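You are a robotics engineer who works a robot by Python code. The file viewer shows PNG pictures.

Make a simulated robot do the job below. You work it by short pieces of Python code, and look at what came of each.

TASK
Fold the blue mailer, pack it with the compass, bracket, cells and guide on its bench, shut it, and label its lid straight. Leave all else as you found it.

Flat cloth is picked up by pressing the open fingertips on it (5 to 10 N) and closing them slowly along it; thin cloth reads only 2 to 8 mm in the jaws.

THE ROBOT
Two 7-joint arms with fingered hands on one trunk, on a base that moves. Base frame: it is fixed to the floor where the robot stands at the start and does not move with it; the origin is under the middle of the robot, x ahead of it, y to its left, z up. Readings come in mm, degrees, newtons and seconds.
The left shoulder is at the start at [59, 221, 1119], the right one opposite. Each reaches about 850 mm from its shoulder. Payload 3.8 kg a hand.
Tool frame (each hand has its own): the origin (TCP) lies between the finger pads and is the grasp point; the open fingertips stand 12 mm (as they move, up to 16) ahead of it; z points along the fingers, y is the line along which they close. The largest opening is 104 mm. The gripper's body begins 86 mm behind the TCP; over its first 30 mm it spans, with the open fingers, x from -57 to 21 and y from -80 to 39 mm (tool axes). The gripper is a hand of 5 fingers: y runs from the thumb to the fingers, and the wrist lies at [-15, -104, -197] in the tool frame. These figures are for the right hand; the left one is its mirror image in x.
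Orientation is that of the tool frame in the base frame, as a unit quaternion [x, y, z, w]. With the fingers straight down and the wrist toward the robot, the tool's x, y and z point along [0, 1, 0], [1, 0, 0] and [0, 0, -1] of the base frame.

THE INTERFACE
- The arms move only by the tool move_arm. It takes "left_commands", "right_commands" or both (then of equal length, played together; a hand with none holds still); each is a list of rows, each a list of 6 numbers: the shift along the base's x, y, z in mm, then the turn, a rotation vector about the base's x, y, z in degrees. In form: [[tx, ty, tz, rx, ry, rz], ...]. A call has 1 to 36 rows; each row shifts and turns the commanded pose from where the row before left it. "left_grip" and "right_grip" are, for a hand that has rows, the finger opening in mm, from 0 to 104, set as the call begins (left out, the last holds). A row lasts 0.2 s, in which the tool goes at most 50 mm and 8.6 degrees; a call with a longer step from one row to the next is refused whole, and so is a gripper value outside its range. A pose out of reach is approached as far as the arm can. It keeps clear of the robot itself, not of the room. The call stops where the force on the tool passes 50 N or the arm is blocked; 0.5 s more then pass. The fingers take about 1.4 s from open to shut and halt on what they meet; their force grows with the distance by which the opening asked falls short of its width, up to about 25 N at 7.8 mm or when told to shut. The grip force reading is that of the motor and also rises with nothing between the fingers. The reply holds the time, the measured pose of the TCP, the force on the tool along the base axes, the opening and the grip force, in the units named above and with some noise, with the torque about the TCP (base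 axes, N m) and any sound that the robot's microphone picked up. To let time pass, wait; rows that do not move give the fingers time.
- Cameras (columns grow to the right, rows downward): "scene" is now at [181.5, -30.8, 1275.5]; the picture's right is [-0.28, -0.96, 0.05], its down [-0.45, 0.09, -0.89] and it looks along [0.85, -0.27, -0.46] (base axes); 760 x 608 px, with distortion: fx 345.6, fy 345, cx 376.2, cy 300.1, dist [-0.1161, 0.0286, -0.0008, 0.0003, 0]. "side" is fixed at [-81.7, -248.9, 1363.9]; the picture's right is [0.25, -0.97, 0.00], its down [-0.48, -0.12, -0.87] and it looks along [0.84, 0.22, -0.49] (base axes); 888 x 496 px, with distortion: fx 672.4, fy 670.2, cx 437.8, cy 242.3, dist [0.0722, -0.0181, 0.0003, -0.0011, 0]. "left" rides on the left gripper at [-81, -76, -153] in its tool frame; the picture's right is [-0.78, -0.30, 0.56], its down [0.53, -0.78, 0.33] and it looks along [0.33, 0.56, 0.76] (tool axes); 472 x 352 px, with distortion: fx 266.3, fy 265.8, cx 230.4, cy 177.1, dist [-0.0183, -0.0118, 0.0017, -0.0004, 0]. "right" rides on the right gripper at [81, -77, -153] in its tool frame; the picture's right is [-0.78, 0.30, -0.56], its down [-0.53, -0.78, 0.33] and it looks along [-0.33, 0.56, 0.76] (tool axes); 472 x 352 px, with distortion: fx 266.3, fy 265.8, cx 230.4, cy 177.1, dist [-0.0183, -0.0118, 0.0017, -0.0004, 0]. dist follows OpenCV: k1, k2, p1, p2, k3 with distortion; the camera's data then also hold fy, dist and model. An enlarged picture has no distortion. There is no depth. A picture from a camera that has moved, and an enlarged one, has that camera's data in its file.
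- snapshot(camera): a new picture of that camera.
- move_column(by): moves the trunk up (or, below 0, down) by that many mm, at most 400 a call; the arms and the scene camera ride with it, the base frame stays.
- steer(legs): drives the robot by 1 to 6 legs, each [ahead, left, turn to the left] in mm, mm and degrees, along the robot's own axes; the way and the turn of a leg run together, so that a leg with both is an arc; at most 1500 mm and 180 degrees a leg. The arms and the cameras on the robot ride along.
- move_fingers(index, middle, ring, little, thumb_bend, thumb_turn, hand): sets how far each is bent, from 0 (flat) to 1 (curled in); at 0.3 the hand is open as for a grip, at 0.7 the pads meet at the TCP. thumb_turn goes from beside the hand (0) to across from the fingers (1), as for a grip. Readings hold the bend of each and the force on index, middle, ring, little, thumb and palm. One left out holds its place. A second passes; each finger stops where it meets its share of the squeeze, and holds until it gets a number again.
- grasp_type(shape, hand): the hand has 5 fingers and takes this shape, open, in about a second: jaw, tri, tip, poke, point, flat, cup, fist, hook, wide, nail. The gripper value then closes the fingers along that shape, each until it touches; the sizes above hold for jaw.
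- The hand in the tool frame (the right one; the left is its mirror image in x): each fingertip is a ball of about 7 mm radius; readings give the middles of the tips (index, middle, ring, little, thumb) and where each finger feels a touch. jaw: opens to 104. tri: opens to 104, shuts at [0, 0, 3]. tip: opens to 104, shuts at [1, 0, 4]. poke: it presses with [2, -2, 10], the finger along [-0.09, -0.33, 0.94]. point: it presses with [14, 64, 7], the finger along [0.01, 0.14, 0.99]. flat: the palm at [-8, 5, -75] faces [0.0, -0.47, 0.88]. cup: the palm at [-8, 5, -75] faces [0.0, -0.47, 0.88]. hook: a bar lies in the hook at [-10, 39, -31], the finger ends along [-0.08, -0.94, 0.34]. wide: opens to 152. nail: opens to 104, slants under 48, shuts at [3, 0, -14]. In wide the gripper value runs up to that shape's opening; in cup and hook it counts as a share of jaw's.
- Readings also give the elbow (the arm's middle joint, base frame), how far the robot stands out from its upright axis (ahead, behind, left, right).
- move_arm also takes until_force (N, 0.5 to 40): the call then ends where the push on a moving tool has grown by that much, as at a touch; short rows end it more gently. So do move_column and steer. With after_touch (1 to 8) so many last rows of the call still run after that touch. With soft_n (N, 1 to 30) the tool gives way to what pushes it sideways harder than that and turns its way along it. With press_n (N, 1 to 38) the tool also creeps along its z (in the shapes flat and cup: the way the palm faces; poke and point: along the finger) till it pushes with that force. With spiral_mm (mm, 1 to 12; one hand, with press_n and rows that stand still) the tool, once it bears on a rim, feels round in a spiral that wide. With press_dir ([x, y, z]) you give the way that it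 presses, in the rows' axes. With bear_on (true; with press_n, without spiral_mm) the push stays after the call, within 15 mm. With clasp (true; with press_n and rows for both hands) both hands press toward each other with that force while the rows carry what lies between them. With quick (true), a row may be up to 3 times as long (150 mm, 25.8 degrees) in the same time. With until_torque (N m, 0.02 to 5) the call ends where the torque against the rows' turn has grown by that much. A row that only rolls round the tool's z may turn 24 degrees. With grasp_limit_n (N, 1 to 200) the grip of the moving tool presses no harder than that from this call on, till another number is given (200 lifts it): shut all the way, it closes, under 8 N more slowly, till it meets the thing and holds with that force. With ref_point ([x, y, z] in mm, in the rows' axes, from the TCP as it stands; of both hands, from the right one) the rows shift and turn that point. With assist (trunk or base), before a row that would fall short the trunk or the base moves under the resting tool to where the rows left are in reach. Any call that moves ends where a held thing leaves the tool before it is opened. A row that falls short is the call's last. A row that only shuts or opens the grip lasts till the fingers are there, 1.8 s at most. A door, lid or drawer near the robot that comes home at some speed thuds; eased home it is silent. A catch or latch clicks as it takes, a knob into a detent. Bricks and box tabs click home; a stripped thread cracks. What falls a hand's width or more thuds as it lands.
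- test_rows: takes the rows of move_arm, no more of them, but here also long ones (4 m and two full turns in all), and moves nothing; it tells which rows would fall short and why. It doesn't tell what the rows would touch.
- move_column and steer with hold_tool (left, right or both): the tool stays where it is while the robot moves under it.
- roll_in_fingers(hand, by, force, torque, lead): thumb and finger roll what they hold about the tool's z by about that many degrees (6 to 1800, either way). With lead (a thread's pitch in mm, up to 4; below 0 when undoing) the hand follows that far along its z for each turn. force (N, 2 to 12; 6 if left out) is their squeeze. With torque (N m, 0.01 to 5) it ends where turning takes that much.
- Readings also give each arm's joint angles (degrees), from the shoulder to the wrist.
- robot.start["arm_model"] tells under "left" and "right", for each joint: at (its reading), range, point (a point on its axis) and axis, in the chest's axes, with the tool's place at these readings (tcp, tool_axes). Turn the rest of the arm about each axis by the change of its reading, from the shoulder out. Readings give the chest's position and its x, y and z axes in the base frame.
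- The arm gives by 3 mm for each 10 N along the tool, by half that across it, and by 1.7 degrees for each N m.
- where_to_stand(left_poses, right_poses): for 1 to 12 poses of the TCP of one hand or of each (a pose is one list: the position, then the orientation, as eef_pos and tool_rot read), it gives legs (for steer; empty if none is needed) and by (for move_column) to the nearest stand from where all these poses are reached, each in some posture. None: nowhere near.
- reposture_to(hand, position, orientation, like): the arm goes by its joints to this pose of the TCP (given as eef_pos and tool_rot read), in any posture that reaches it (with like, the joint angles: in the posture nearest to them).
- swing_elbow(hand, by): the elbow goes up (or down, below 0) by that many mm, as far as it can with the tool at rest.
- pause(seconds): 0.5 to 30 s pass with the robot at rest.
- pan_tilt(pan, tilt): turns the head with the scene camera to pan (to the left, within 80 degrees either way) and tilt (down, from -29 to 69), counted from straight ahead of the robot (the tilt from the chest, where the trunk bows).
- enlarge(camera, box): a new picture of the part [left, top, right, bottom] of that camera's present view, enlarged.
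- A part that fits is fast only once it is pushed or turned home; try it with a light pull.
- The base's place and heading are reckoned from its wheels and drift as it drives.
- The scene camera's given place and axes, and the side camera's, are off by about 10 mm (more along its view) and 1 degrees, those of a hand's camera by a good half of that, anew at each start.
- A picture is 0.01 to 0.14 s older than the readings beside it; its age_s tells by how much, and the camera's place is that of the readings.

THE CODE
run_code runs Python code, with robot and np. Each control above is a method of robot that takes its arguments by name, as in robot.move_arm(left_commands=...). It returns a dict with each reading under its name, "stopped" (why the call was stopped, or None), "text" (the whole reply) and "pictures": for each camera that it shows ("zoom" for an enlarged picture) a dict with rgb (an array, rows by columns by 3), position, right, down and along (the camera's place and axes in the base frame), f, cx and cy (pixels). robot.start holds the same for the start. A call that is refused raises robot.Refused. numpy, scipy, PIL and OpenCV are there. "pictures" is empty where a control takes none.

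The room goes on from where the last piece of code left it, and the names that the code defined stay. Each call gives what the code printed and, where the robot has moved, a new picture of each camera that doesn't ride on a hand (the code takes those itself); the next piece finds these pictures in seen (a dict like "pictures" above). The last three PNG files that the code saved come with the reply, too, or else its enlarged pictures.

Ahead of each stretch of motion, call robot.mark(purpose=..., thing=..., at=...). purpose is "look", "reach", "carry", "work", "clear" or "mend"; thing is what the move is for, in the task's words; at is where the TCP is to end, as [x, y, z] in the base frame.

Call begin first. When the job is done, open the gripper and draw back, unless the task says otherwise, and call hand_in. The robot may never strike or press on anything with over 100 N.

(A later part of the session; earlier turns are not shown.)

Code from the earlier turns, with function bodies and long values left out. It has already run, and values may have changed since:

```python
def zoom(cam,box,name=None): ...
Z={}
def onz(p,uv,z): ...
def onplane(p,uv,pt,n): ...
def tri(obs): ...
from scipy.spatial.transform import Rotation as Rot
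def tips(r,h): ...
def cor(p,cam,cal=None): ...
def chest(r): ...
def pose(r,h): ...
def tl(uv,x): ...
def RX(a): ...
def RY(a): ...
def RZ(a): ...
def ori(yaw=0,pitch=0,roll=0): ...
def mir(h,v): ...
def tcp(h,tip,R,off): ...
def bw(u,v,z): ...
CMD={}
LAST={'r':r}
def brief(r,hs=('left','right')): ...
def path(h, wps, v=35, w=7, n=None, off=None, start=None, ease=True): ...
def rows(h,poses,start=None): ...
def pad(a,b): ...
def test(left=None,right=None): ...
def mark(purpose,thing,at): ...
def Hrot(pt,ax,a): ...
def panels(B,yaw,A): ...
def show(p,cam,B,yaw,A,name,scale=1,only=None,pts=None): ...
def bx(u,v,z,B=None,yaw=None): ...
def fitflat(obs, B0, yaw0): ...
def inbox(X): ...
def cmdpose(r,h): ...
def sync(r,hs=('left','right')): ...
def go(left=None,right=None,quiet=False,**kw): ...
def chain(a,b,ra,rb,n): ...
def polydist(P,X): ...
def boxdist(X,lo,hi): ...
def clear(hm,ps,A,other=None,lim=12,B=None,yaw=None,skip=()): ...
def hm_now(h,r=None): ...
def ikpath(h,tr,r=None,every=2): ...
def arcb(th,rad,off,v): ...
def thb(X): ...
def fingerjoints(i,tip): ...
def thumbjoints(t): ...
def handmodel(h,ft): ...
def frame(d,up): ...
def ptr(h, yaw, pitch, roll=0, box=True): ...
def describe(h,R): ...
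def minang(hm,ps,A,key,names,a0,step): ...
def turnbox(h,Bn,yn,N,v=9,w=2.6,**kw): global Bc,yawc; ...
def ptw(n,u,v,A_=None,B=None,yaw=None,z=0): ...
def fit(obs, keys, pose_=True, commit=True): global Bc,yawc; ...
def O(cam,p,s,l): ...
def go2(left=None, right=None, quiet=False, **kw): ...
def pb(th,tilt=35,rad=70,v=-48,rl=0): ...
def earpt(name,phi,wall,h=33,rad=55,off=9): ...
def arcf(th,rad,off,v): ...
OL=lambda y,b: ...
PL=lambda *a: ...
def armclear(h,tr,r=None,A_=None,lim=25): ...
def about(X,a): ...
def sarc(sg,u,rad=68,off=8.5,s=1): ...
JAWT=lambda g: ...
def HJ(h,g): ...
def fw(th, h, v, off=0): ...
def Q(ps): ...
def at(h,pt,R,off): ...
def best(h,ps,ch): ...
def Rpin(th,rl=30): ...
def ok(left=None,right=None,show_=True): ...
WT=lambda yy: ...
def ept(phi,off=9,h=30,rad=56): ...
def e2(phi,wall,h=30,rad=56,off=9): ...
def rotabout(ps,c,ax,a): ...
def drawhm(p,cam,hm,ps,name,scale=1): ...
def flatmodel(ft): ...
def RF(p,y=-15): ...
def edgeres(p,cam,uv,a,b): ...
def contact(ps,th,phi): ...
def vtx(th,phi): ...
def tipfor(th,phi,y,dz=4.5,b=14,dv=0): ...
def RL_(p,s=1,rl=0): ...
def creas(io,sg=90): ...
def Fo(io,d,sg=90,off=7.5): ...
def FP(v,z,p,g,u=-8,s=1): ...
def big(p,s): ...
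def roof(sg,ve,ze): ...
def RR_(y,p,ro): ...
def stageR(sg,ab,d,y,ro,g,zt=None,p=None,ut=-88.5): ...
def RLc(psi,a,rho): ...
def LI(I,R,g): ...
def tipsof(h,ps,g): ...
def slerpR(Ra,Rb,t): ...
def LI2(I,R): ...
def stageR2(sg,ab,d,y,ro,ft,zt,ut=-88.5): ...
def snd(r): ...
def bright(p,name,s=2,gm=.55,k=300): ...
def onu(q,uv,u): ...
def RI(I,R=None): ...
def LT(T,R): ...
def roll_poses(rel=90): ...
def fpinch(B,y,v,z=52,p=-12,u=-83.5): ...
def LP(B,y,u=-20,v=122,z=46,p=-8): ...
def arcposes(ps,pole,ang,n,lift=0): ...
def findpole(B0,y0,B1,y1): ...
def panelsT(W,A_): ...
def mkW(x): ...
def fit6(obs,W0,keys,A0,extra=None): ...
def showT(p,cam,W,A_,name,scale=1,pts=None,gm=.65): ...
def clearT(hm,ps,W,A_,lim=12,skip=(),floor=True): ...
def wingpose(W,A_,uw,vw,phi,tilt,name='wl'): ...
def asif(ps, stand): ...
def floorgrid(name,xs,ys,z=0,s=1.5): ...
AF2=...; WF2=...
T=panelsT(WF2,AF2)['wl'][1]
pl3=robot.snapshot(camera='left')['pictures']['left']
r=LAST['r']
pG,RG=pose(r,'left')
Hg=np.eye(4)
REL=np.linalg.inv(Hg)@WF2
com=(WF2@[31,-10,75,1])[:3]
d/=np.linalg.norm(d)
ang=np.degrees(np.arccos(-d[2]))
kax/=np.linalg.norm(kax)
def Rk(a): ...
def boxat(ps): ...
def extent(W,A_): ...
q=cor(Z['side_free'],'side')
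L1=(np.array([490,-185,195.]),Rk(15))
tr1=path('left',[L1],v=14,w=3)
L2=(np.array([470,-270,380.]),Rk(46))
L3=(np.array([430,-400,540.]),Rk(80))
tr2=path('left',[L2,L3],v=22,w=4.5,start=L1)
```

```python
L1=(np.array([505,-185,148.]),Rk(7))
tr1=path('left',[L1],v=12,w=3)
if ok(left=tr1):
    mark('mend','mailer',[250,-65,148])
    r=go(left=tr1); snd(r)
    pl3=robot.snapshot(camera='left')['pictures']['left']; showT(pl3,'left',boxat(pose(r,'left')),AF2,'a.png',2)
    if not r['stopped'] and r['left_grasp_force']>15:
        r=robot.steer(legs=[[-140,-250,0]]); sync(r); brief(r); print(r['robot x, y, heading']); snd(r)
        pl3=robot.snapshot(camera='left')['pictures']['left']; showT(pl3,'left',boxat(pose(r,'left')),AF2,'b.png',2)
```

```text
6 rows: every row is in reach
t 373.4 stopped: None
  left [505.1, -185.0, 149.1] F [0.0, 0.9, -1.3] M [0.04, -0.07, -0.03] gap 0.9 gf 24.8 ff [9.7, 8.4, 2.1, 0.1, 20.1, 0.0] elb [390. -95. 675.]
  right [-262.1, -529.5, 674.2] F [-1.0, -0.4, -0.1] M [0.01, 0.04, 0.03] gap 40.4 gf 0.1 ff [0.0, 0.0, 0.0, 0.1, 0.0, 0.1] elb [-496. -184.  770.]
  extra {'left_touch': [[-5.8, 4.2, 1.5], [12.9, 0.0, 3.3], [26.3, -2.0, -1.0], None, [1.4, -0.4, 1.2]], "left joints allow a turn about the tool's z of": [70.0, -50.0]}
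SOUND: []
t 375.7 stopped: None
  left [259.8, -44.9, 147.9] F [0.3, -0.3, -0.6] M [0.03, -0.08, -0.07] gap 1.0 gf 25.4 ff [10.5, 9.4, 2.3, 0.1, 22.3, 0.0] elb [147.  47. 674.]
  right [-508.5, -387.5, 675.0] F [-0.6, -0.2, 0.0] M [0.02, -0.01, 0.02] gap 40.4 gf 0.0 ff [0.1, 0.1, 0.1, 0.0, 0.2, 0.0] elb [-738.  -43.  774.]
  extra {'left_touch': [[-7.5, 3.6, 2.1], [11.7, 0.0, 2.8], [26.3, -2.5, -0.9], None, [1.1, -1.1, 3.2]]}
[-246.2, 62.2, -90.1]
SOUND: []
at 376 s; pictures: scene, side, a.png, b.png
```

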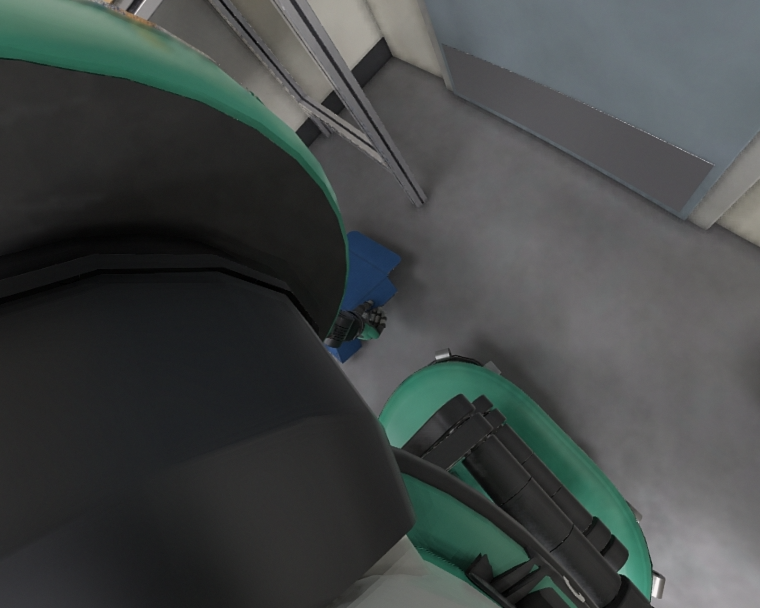

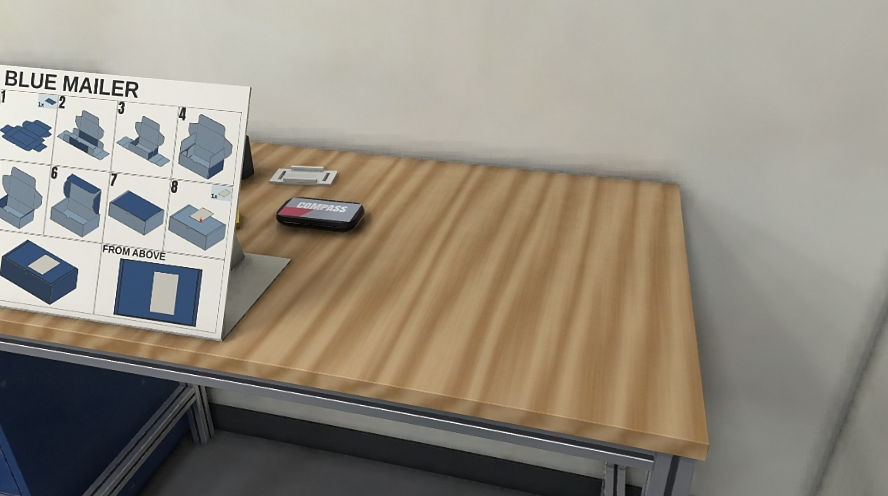

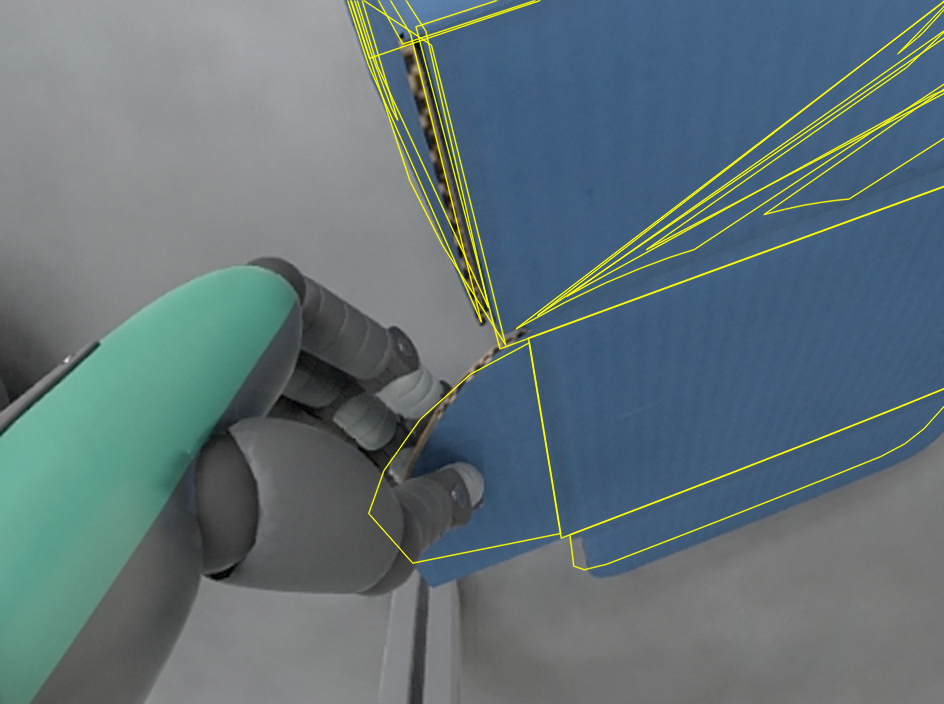

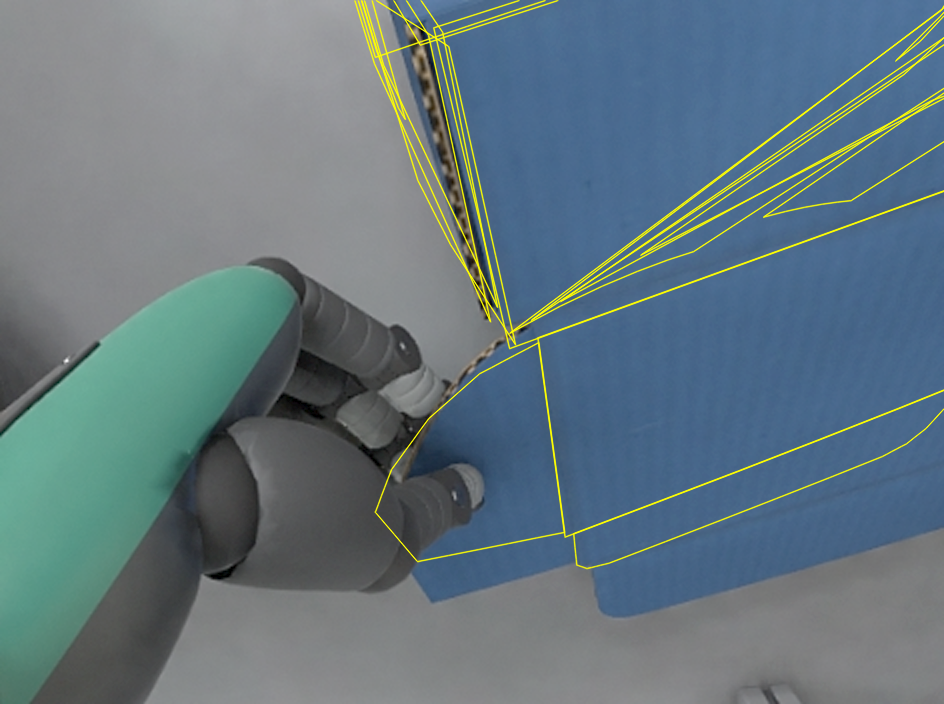

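```python
sh=np.array([-246.2-1.6,62.2+79.0,0])
L1b=(np.array([492,-190,215.])+sh,Rk(18)); L2=(np.array([470,-265,380.])+sh,Rk(46)); L3=(np.array([435,-395,550.])+sh,Rk(80))
tr2=path('left',[L1b,L2,L3],v=22,w=4.2)
if ok(left=tr2):
    mark('mend','mailer',L3[0])
    r=go(left=tr2+[tr2[-1]]*2); snd(r); print(r['left_joint angles'],r['left_fingertips'])
pl3=robot.snapshot(camera='left')['pictures']['left']; showT(pl3,'left',boxat(pose(r,'left')),AF2,'a.png',2)
p=robot.snapshot(camera='scene')['pictures']['scene']; showT(p,'scene',boxat(pose(r,'left')),AF2,'b.png',1.5)
```

```text
23 rows: every row is in reach
t 381.6 stopped: None
  left [186.7, -253.0, 551.1] F [-0.3, -0.5, -1.7] M [0.0, -0.02, 0.02] gap 2.2 gf 24.7 ff [10.8, 9.7, 1.0, 0.0, 21.3, 0.1] elb [ 97. 172. 809.]
  right [-508.7, -387.4, 675.2] F [-0.5, -0.3, 0.3] M [-0.04, 0.01, 0.01] gap 40.4 gf 0.1 ff [0.1, 0.0, 0.0, 0.0, 0.0, 0.0] elb [-738.  -43.  774.]
  extra {'left_mean force': [0.0, 0.11, -1.05], 'left_touch': [[-8.3, 3.8, 2.5], [9.8, 0.1, 3.3], [25.8, -4.1, -1.0], None, [0.8, -0.5, 2.0]], 'right_mean force': [0.06, 0.26, -0.02], "left joints allow a turn about the tool's z of": [50.0, -220.0]}
SOUND: []
[-50.4, 20.1, 48.0, 119.3, -38.8, 55.2, -34.4] [[-7.4, 7.7, 2.0], [9.9, 3.9, 3.5], [27.5, 1.5, -0.8], [41.6, 6.4, -11.9], [-1.4, -5.9, 2.4]]
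at 382 s; pictures: scene, side, a.png, b.png
```

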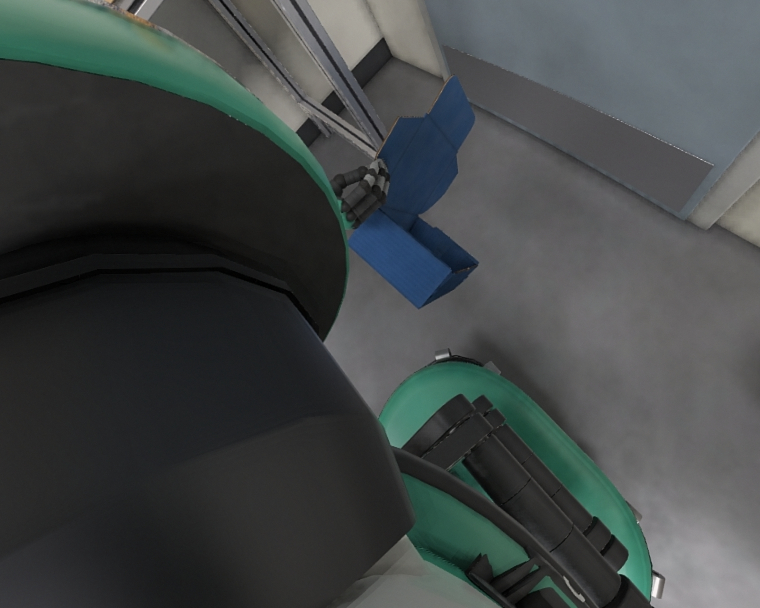

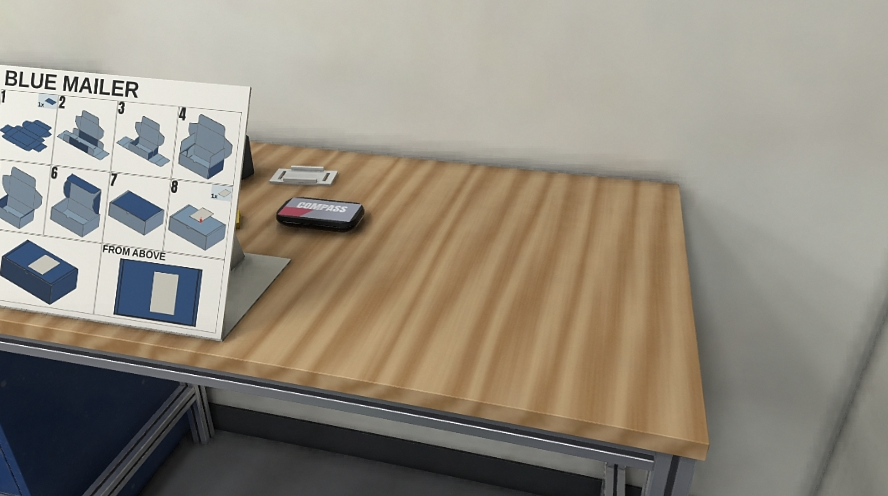

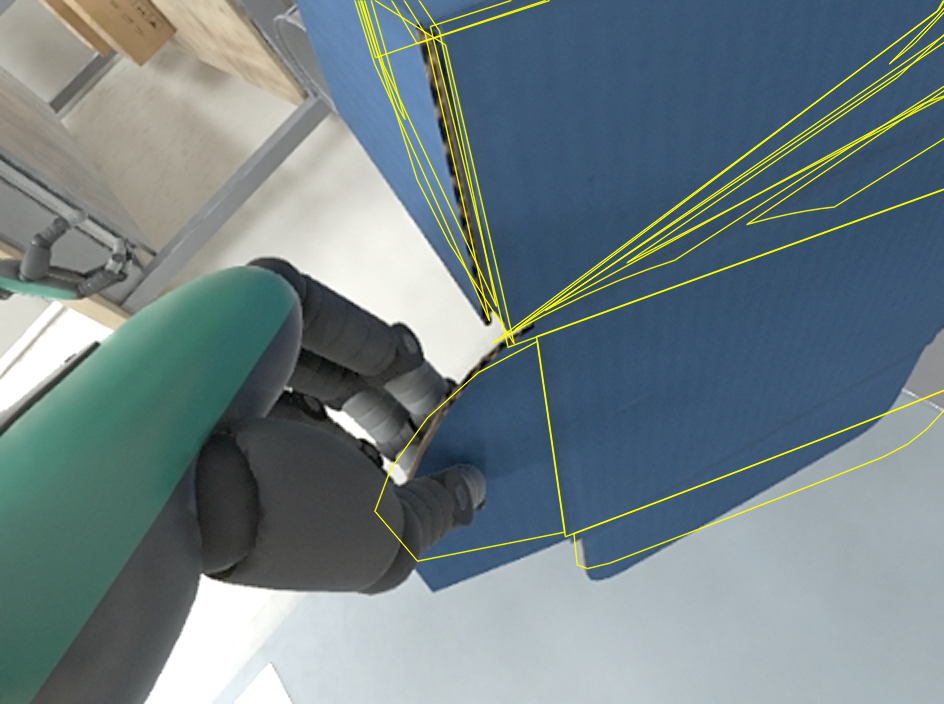

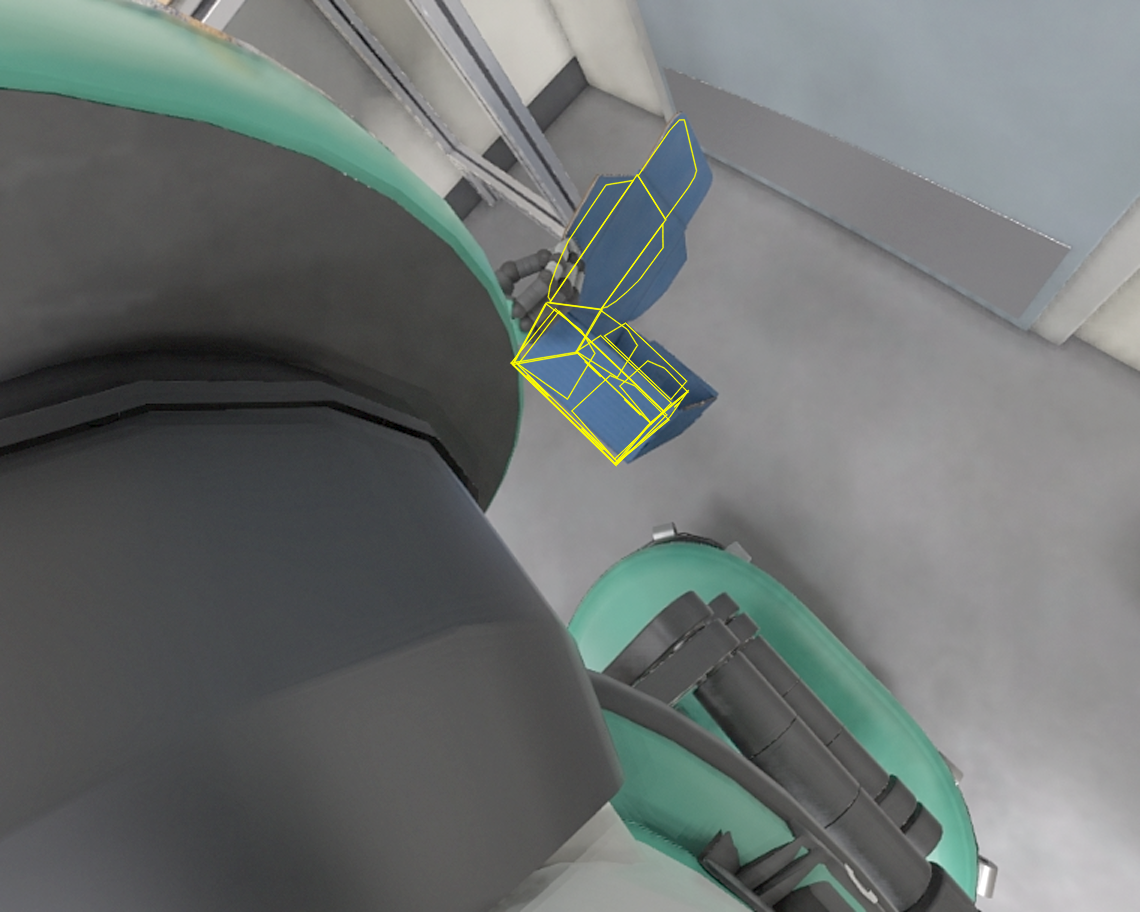

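```python
mark('mend','mailer',[187,-253,950])
r=robot.move_column(by=400); sync(r); brief(r); snd(r); print(r['chest position'],r['chest axes'],r['trunk travel left (down, up)'],r['stands out'],r['left_joint angles'],r['right_joint angles'])
zs=zoom('scene',[300,30,520,330]); bright(zs,'a.png',1.5,.65,280)
pl3=robot.snapshot(camera='left')['pictures']['left']; showT(pl3,'left',boxat(pose(r,'left')),AF2,'b.png',2)
```

```text
t 387.2 stopped: None
  left [188.9, -253.0, 949.7] F [-0.3, -0.2, -1.2] M [-0.03, 0.01, 0.0] gap 2.4 gf 24.7 ff [12.2, 11.9, 0.8, 0.0, 22.1, 0.1] elb [ 152.  222. 1169.]
  right [-507.7, -386.8, 1074.8] F [-0.6, -0.8, -0.5] M [0.0, 0.02, -0.01] gap 40.4 gf 0.2 ff [0.0, 0.1, 0.0, 0.0, 0.0, 0.0] elb [-726.  -23. 1213.]
  extra {'left_touch': [[-5.1, 3.7, 0.9], [6.5, 1.6, 2.7], [26.3, -3.5, 0.1], None, [1.8, -1.8, 2.9]]}
SOUND: []
[-245.5, 90.5, 1330.1] [[-0.001, -1.0, -0.0098], [1.0, -0.001, -0.0001], [0.0001, -0.0098, 1.0]] [-400.0, 56.0] [521.0, 392.0, 561.0, 559.0] [-52.4, 33.7, 32.6, 106.1, -54.5, 45.4, -20.1] [21.1, 64.8, -19.8, 114.8, 70.3, -66.3, 8.9]
at 387 s; pictures: scene, side, a.png, b.png
```

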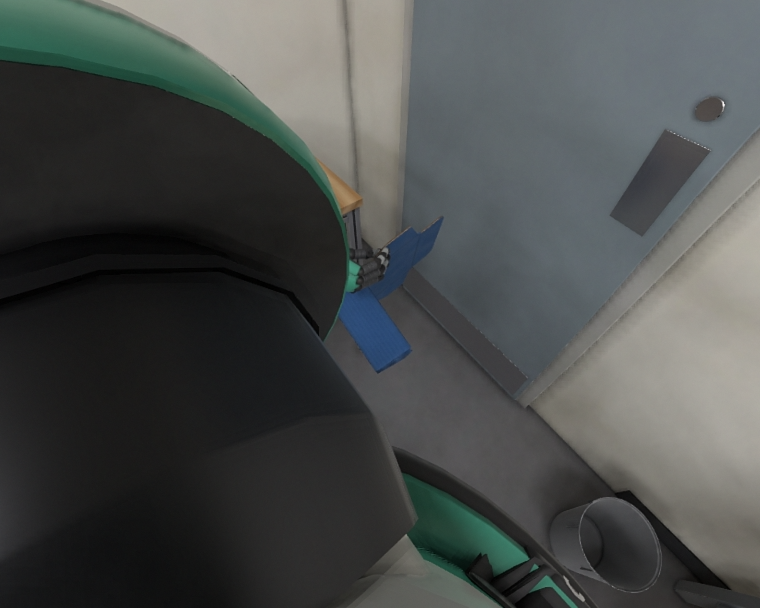

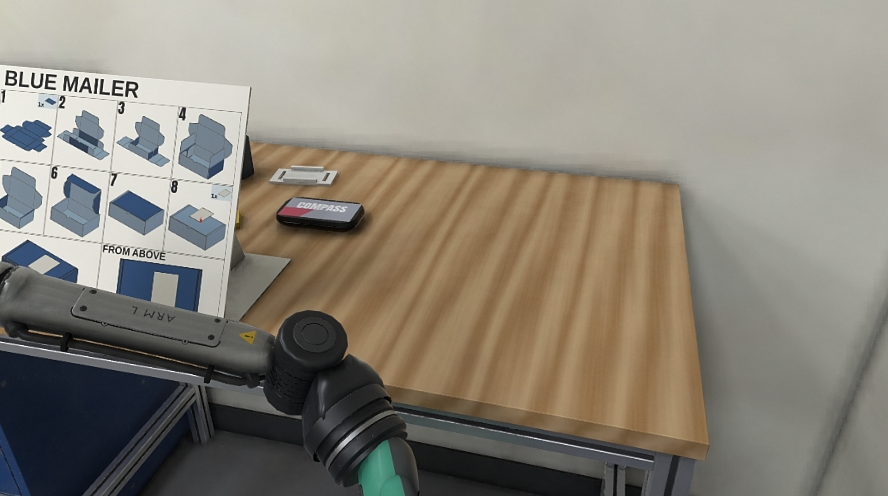

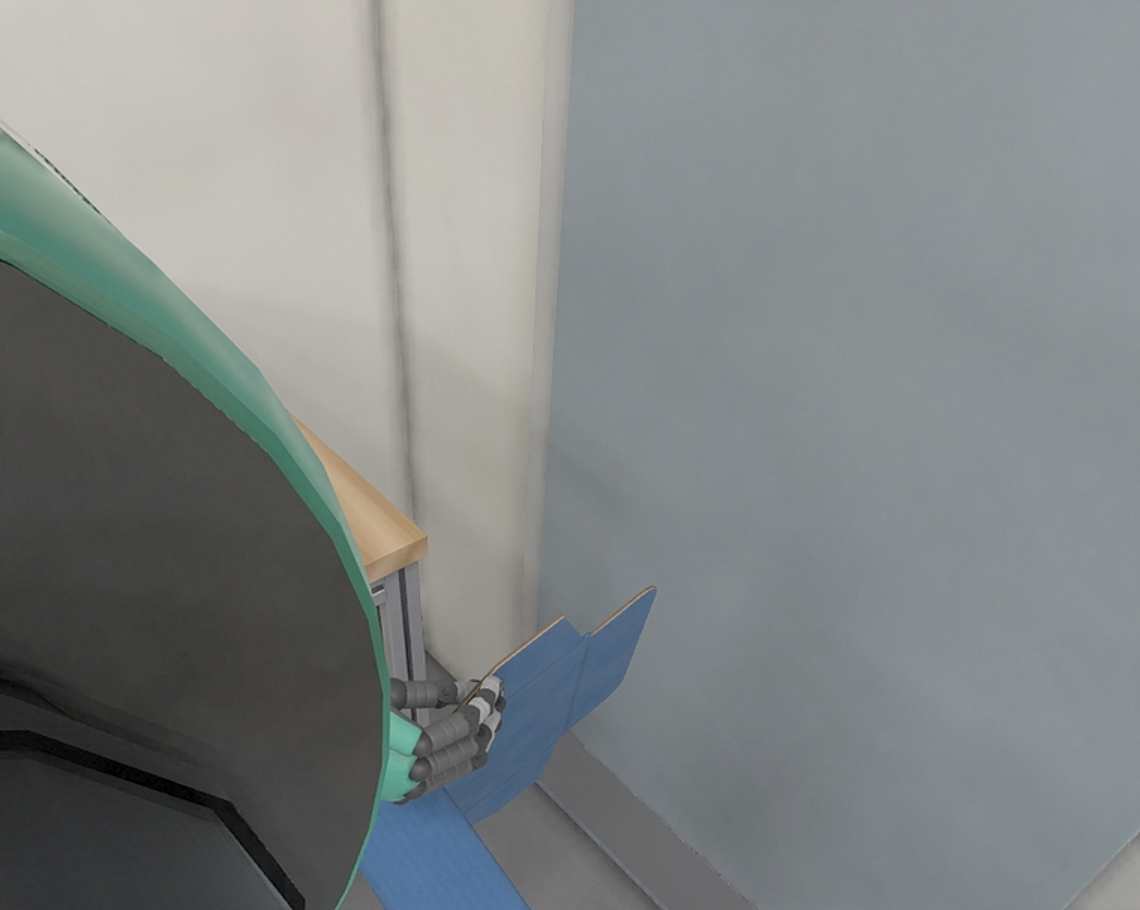

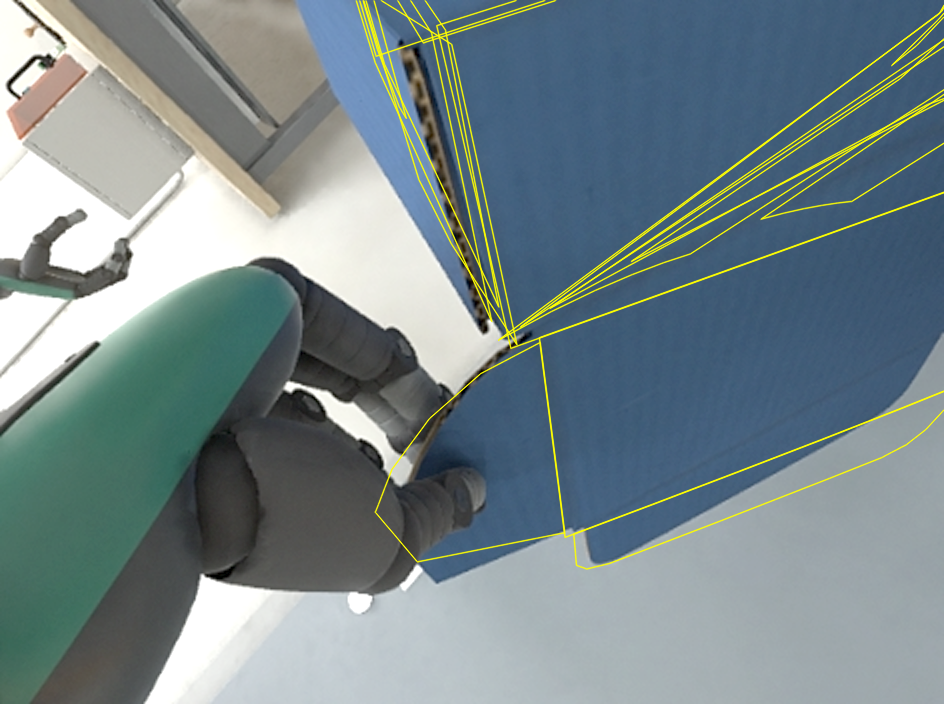

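```python
r=LAST['r']; sync(r); ch=chest(r); X,Y,H=r['robot x, y, heading']
def tobase(p,R,stand):  # robot frame -> base
    M=RZ(stand[2]); return (np.array([stand[0],stand[1],0])+M@np.array(p,float),M@R)
pc,Rc=CMD['left']; Rr=RZ(-H)@Rc; print(np.round(Rr,2))
def Rh(yaw,pitch,roll=0):   # hand forward, thumb left, index down; pitch>0 = down
    return RZ(yaw)@RY(pitch)@RX(roll)@np.array([[0,0,1.],[0,-1,0],[1,0,0]]).T
print(np.round(Rot.from_matrix(Rr@Rh(0,0).T).as_euler('ZYX',degrees=True),1))
F1=tobase((430,330,1130),Rh(-6,4,22),(X,Y,H)); F2=tobase((560,10,1350),Rh(-22,-12,20),(X,Y,H))
tr=path('left',[F1,F2],v=30,w=5)
ok(left=tr); ikpath('left',tr,every=4)
for ps in tr[::4]+[tr[-1]]: print(np.round(ps[0]),extent(boxat(ps),AF2))
ST=(20,-70,0)
lay=[(np.array([610,-70,1270.]),Rh(-22,-18,18)),(np.array([575,-55,1170.]),Rh(-22,-10,14)),(np.array([560,-48,1070.]),Rh(-22,0,10)),(np.array([553,-45,994.]),Rh(-22,10,8))]
lay2=[asif(ps,ST) for ps in lay]
tr3=path('left',lay2,v=22,w=4,start=F2); test(left=tr[::2]+tr3); ikpath('left',tr+tr3,every=6)
```

```text
[[ 0.2 -0.   1. ]
 [-0.4 -0.9  0.1]
 [ 0.9 -0.4 -0.2]]
[ 4.4  9.7 25.6]
24 rows: every row is in reach
   0 [-52.  35.  33. 107. -54.  45. -19.] 0.0 elb [ 156.  219. 1171.]
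   4 [-52.  45.  36. 117. -55.  40.  -5.] 0.0 elb [ 194.  191. 1193.]
   8 [-48.  58.  37. 123. -54.  34.   8.] 0.0 elb [ 232.  140. 1218.]
   12 [-36.  75.  29. 125. -48.  22.  15.] 0.0 elb [ 262.   66. 1266.]
   16 [-56. 101.  50. 123.   6.   8. -25.] 0.0 elb [ 258.  -24. 1356.]
   20 [-63. 119.  62. 117.  78.   6. -91.] 0.0 elb [ 218. -104. 1391.]
   23 [ -60.  131.   61.  111.  104.   10. -112.] 0.0 elb [ 178. -142. 1420.]
[ 185. -260.  960.] (array([  37., -487.,  508.]), array([ 340., -142., 1008.]))
[ 143. -316. 1046.] (array([  -5., -556.,  596.]), array([ 281., -193., 1097.]))
[  83. -369. 1130.] (array([ -63., -622.,  684.]), array([ 201., -242., 1185.]))
[   7. -414. 1205.] (array([-137., -680.,  767.]), array([ 103., -285., 1263.]))
[ -80. -453. 1270.] (array([-222., -729.,  843.]), array([  -4., -325., 1332.]))
[-178. -484. 1324.] (array([-318., -767.,  911.]), array([-114., -359., 1390.]))
[-237. -498. 1350.] (array([-376., -784.,  948.]), array([-181., -376., 1418.]))
31 rows: every row is in reach
left fingertips at the last pose, as now bent (base frame): [[-229.0, -469.0, 989.0], [-230.0, -473.0, 1002.0], [-230.0, -472.0, 1022.0], [-232.0, -462.0, 1037.0], [-218.0, -475.0, 996.0]]
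   0 [-52.  35.  33. 107. -54.  45. -19.] 0.0 elb [ 156.  219. 1171.]
   6 [-51.  51.  37. 121. -55.  37.   2.] 0.0 elb [ 213.  168. 1204.]
   12 [-36.  75.  29. 125. -48.  22.  15.] 0.0 elb [ 262.   66. 1266.]
   18 [-63. 109.  60. 121.  29.   5. -45.] 0.0 elb [ 242.  -65. 1371.]
   24 [ -62.  132.   61.  110.  102.   12. -112.] 0.0 elb [ 174. -148. 1415.]
   28 [ -63.  144.   44.  103.  100.   35. -109.] 4.6 elb [ 130. -181. 1422.]
   29 [ -63.  144.   42.  104.  100.   36. -109.] 8.7 elb [ 131. -181. 1421.]
   30 [ -63.  144.   40.  105.  101.   37. -109.] 10.0 elb [ 132. -181. 1420.]
   31 [ -63.  144.   38.  107.  101.   38. -108.] 10.6 elb [ 132. -181. 1419.]
   32 [ -63.  144.   36.  108.  101.   39. -107.] 11.8 elb [ 133. -181. 1418.]
   33 [ -63.  144.   34.  109.  101.   39. -106.] 15.2 elb [ 134. -181. 1417.]
   34 [ -63.  144.   33.  109.  100.   38. -104.] 20.4 elb [ 134. -181. 1417.]
   35 [ -63.  144.   31.  110.  100.   37. -102.] 26.3 elb [ 135. -180. 1416.]
   36 [ -63.  144.   30.  110.   99.   35. -100.] 33.1 elb [ 135. -180. 1416.]
   37 [-63. 144.  29. 110.  98.  34. -97.] 40.6 elb [ 135. -180. 1416.]
   38 [-63. 144.  28. 111.  98.  32. -95.] 48.9 elb [ 136. -180. 1415.]
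   39 [-63. 144.  27. 111.  97.  30. -92.] 57.8 elb [ 136. -180. 1415.]
   40 [-63. 144.  27. 111.  96.  28. -89.] 67.4 elb [ 136. -180. 1415.]
   41 [-63. 144.  26. 111.  95.  26. -87.] 76.2 elb [ 136. -180. 1415.]
   42 [-63. 144.  26. 111.  94.  26. -85.] 81.1 elb [ 137. -180. 1415.]
at 387 s; pictures: scene, side
```

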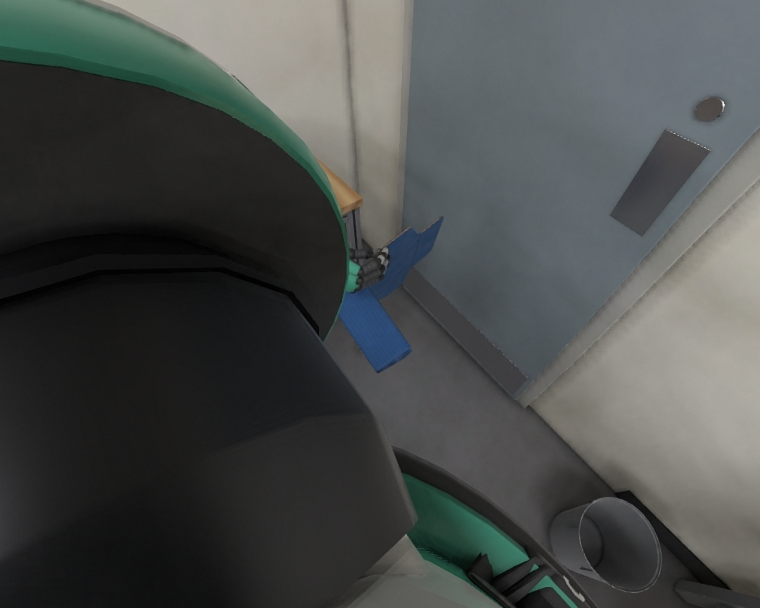

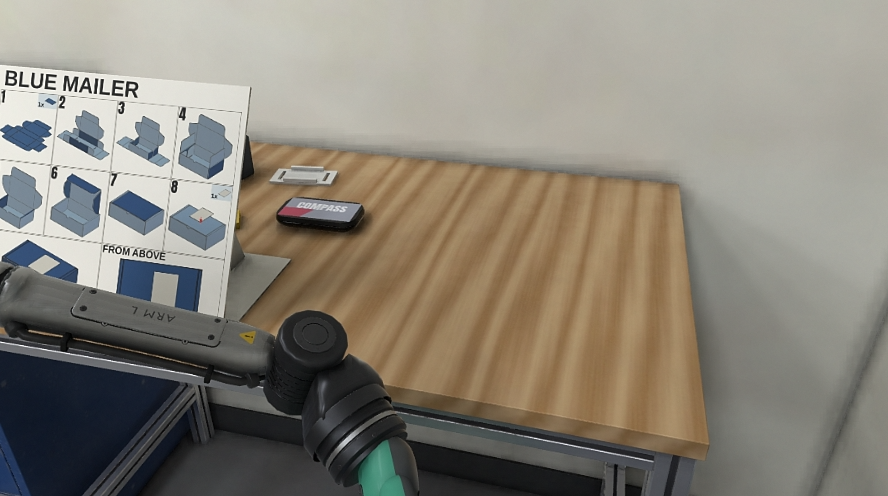

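```python
F1=tobase((400,290,1150),Rh(-4,6,23),(X,Y,H)); F2=tobase((462,25,1355),Rh(-18,0,22),(X,Y,H))
tr=path('left',[F1,F2],v=30,w=5)
for ps in tr[::4]+[tr[-1]]: print(np.round(ps[0]),extent(boxat(ps),AF2),clearT(hm_now('right')[0],pose(r,'right'),boxat(ps),AF2,150))
tr3=path('left',lay2,v=30,w=5,start=F2); test(left=tr+tr3)
if ok(left=tr):
    mark('mend','mailer',F2[0])
    r=go(left=tr); snd(r); print(r['left_joint angles'],r['stands out'])
    r=robot.pan_tilt(pan=-10,tilt=40); LAST['r']=r
pl3=robot.snapshot(camera='left')['pictures']['left']; showT(pl3,'left',boxat(pose(r,'left')),AF2,'b.png',2)
```

```text
[ 183. -258.  960.] (array([  35., -485.,  508.]), array([ 338., -141., 1008.])) 
[ 126. -298. 1049.] (array([ -21., -534.,  598.]), array([ 270., -177., 1099.])) 
[  56. -334. 1137.] (array([ -90., -579.,  687.]), array([ 187., -207., 1188.])) 
[ -26. -361. 1216.] (array([-169., -615.,  770.]), array([  92., -230., 1270.])) 
[-116. -383. 1288.] (array([-255., -645.,  845.]), array([ -14., -247., 1344.])) 
[-210. -399. 1348.] (array([-344., -665.,  910.]), array([-119., -258., 1406.])) base:cam147 front:cam108 efl:cam108 sl:cam112 il:cam118
[-222. -400. 1355.] (array([-355., -667.,  917.]), array([-131., -259., 1413.])) base:cam135 front:cam97 efl:cam98 sl:cam101 il:cam107
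Traceback (most recent call last):
  File "code206", line 5, in <module>
    tr3=path('left',lay2,v=30,w=5,start=F2); test(left=tr+tr3)
                                             ~~~~^^^^^^^^^^^^^
  File "code16", line 43, in test
    print(len(left or right),'rows:',robot.test_rows(**kw)['text'])
                                     ~~~~~~~~~~~~~~~^^^^^^
Refused: the rows must be a list of 1 to 36 entries
at 387 s; pictures: none, as the robot has not moved
```

```python
test(left=tr[1::2]+[tr[-1]]+tr3)
if ok(left=tr):
    mark('mend','mailer',F2[0])
    r=go(left=tr); snd(r); print(r['left_joint angles'],r['stands out'])
    r=robot.pan_tilt(pan=-10,tilt=40); LAST['r']=r
pl3=robot.snapshot(camera='left')['pictures']['left']; showT(pl3,'left',boxat(pose(r,'left')),AF2,'b.png',2)
```

```text
29 rows: every row is in reach
left fingertips at the last pose, as now bent (base frame): [[-229.0, -469.0, 989.0], [-229.0, -473.0, 1001.0], [-230.0, -472.0, 1022.0], [-232.0, -462.0, 1037.0], [-218.0, -475.0, 995.0]]
22 rows: every row is in reach
t 392.2 stopped: None
  left [-222.8, -398.2, 1355.7] F [0.5, -0.5, -0.5] M [0.0, -0.01, 0.02] gap 1.0 gf 24.8 ff [10.8, 8.5, 1.3, 0.0, 20.5, 0.1] elb [ 212.  -85. 1434.]
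  right [-507.6, -387.1, 1075.1] F [0.6, 0.6, 0.7] M [0.01, 0.0, 0.01] gap 40.4 gf 0.1 ff [0.0, 0.1, 0.0, 0.0, 0.0, 0.0] elb [-726.  -23. 1213.]
  extra {'left_touch': [[-7.8, 2.9, 2.2], [12.5, -1.1, 2.4], [25.9, -4.3, -0.9], None, [0.6, -2.2, 2.1]], "left joints allow a turn about the tool's z of": [90.0, -10.0]}
SOUND: []
[-46.9, 120.4, 62.1, 132.6, -128.9, 15.2, 134.7] [521.0, 392.0, 529.0, 559.0]
at 394 s; pictures: scene, side, b.png
```

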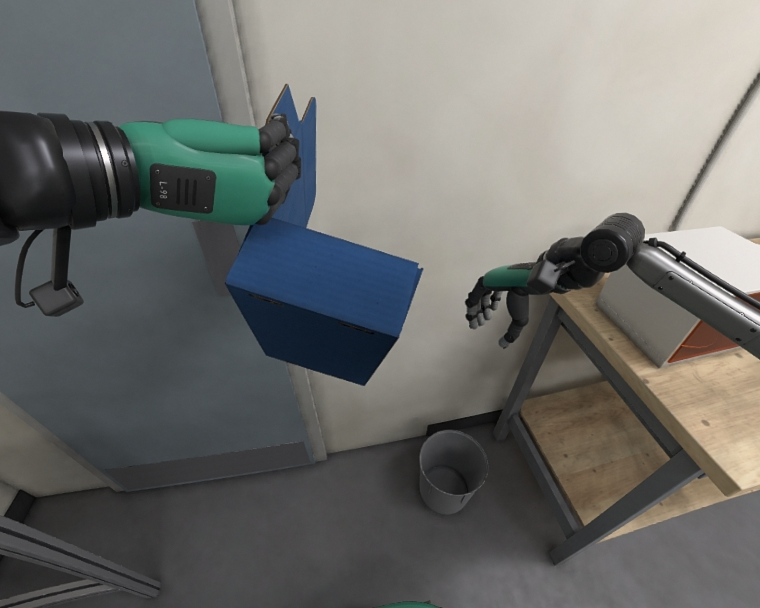

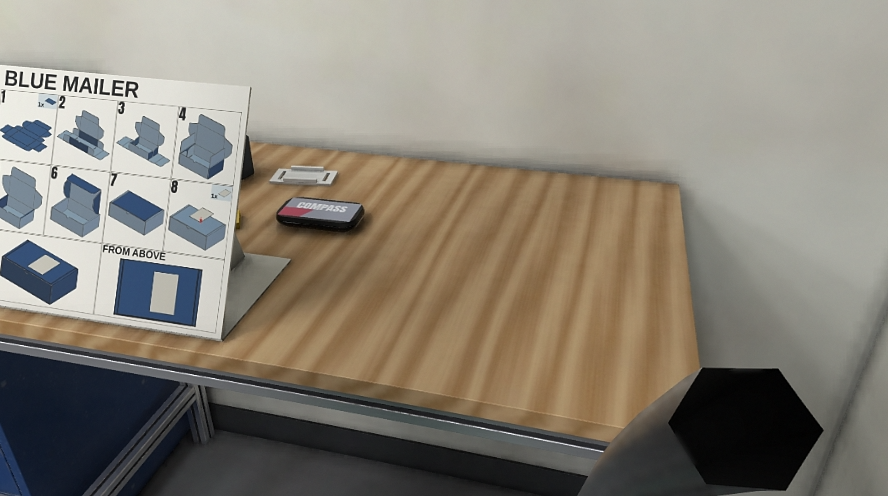

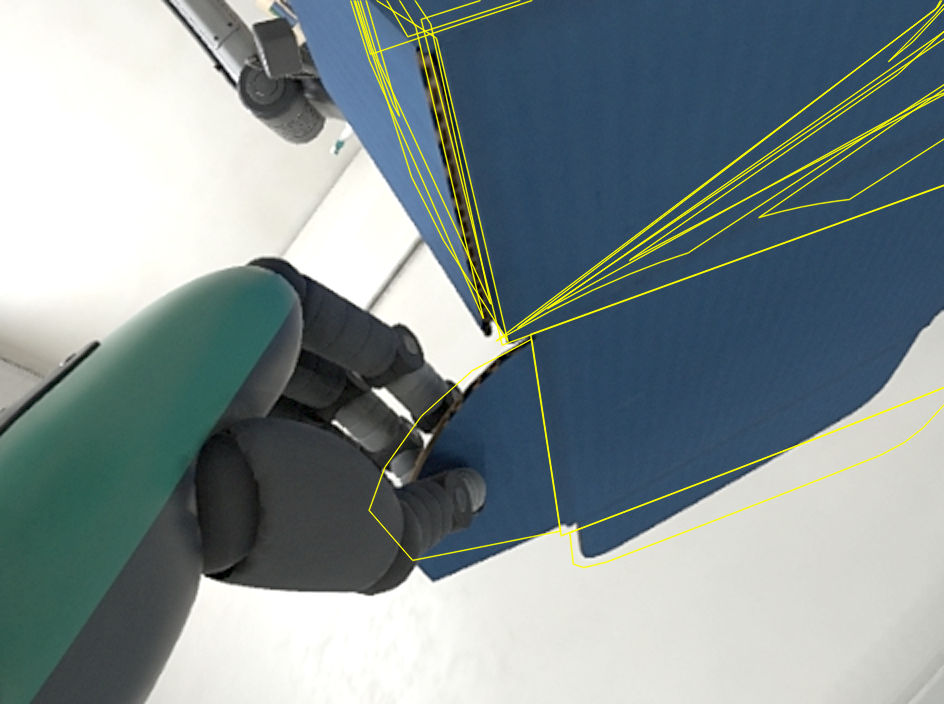

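```python
p=seen['scene']
obs=O('scene',p,1,[(227,284,'base',79,126),(399,336,'base',-79,126),(267,355,'base',79,-125),(365,384,'base',-79,-125),(419,264,'sl',-80,203),(247,226,'sl',80,203),(286,85,'wl',280,182)])
obs+=O('left',pl3,2,[(489,333,'sl',80,203),(563,527,'lid',309.5,114.5),(434,580,'wl',280,182)])
pL=pose(r,'left')[0]
WH,AH=fit6(obs,boxat(pose(r,'left')),['lid','wl'],dict(AF2),extra=lambda PN:[0.5*((pL-PN['wl'][1][:3,3])@PN['wl'][1][:3,2]+1.5)])
T=panelsT(WH,AH)['wl'][1]; print(np.round((tips(r,'left')-T[:3,3])@T[:3,:3])); print(extent(WH,AH)); print(np.round(WH,2))
if extent(WH,AH)[0][2]>890:
    mark('mend','mailer',[482,-45,1355])
    r=robot.steer(legs=[[0,0,90.1],[266,-132,0]]); sync(r); brief(r); print(r['robot x, y, heading']); snd(r)
    pl3=robot.snapshot(camera='left')['pictures']['left']; showT(pl3,'left',boxat(pose(r,'left')),AF2,'b.png',2)
```

```text
res [-2.7  3.5 -0.9  0.5 -0.7  1.7  0.6 -0.8 -3.6 -1.3  8.  -7.7 -2.3  1.2  0.6 -2.3  1.4 -0.6 -3.6 -1.8]
{'lid': np.float64(10.2), 'wl': np.float64(1.6)}
[[208. 145.  10.]
 [217. 161.  10.]
 [220. 178.   9.]
 [216. 194.  17.]
 [211. 152.  -1.]]
(array([-356., -656.,  921.]), array([-161., -252., 1412.]))
[[   0.9   -0.1   -0.4 -241.6]
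 [  -0.3    0.5   -0.8 -337.4]
 [   0.2    0.9    0.4 1148.8]
 [   0.     0.     0.     1. ]]
t 401.2 stopped: None
  left [478.0, -42.8, 1355.1] F [0.0, 0.4, -1.0] M [0.0, 0.0, 0.02] gap 2.3 gf 25.1 ff [10.2, 7.9, 1.4, 0.0, 19.1, 0.0] elb [ 160.  392. 1432.]
  right [467.9, -328.8, 1072.9] F [0.1, -0.1, 1.2] M [-0.02, 0.0, 0.02] gap 40.4 gf 0.1 ff [0.0, 0.1, 0.0, 0.0, 0.0, 0.0] elb [ 105. -545. 1214.]
  extra {'left_touch': [[-5.6, 1.5, 2.6], [8.4, -0.4, 3.6], [24.9, -3.5, 1.0], None, [0.8, -2.4, 2.0]]}
[13.8, -65.2, -0.0]
SOUND: []
at 401 s; pictures: scene, side, b.png
```

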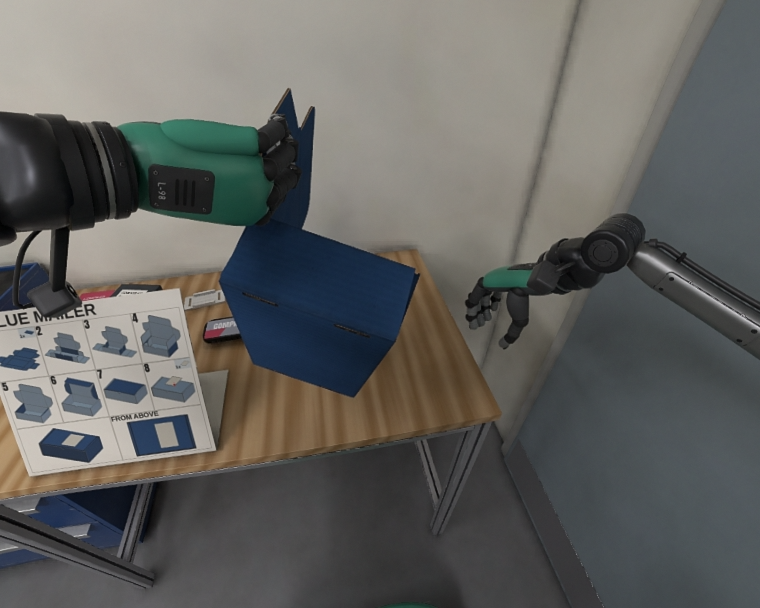

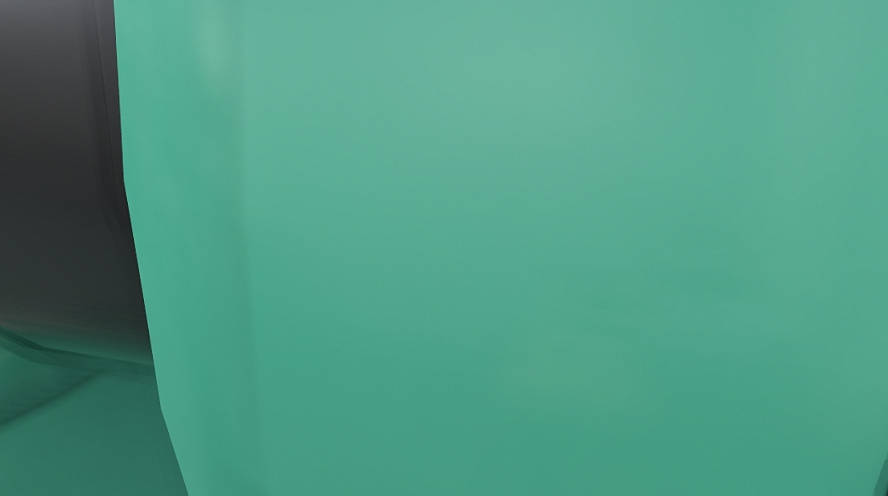

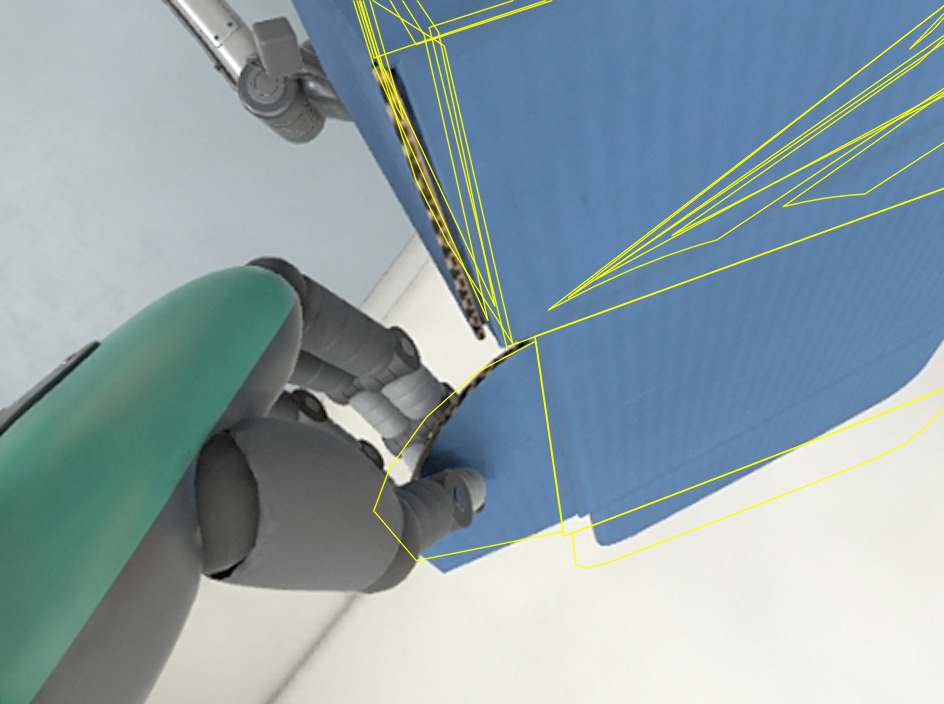

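```python
p=seen['scene']; q=cor(p,'scene')
print('corner',np.round(onz(q,[(502,416),(417,249),(216,450)],860.5)))
Z['hi_items']=zoom('scene',[70,265,260,360]); 
obs=O('scene',p,1,[(221,277,'base',79,126),(394,342,'base',-79,126),(255,364,'base',79,-125),(355,396,'base',-79,-125),(417,269,'sl',-80,203),(245,226,'sl',80,203),(290,89,'wl',280,182)])
obs+=O('left',pl3,2,[(481,337,'sl',80,203),(579,515,'lid',309.5,114.5),(444,572,'wl',280,182),(378,66,'base',79,126)])
pL=pose(r,'left')[0]
WH,AH=fit6(obs,boxat(pose(r,'left')),['lid','wl'],dict(AF2),extra=lambda PN:[0.5*((pL-PN['wl'][1][:3,3])@PN['wl'][1][:3,2]+1.5)])
T=panelsT(WH,AH)['wl'][1]; print(np.round((tips(r,'left')-T[:3,3])@T[:3,:3])); print(np.round(WH,2)); print(np.round(panelsT(WH,AH)['ir'][0]-pL))
bright(Z['hi_items'],'a.png',1.6,.8,270)
```

```text
corner [[ 434. -389.  860.]
 [1059. -392.  860.]
 [ 463.  155.  860.]]
res [-3.   5.  -0.5 -1.5 -0.4  0.7  0.3  1.  -4.  -0.6  8.4 -9.2 -2.4  1.1  0.7 -1.5  0.1  0.2 -2.3 -2.3  0.  -2.1]
{'lid': np.float64(9.1), 'wl': np.float64(1.3)}
[[209. 146.  10.]
 [215. 158.   9.]
 [217. 178.   9.]
 [212. 195.  15.]
 [210. 152.  -2.]]
[[   0.3   -0.4    0.8  404.6]
 [   0.9   -0.1   -0.4  -51. ]
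 [   0.3    0.9    0.3 1151.4]
 [   0.     0.     0.     1. ]]
[[  14.  -67. -395.]
 [  69.  -70. -445.]
 [ 119.   63. -405.]
 [  65.   70. -353.]]
at 401 s; pictures: a.png
```

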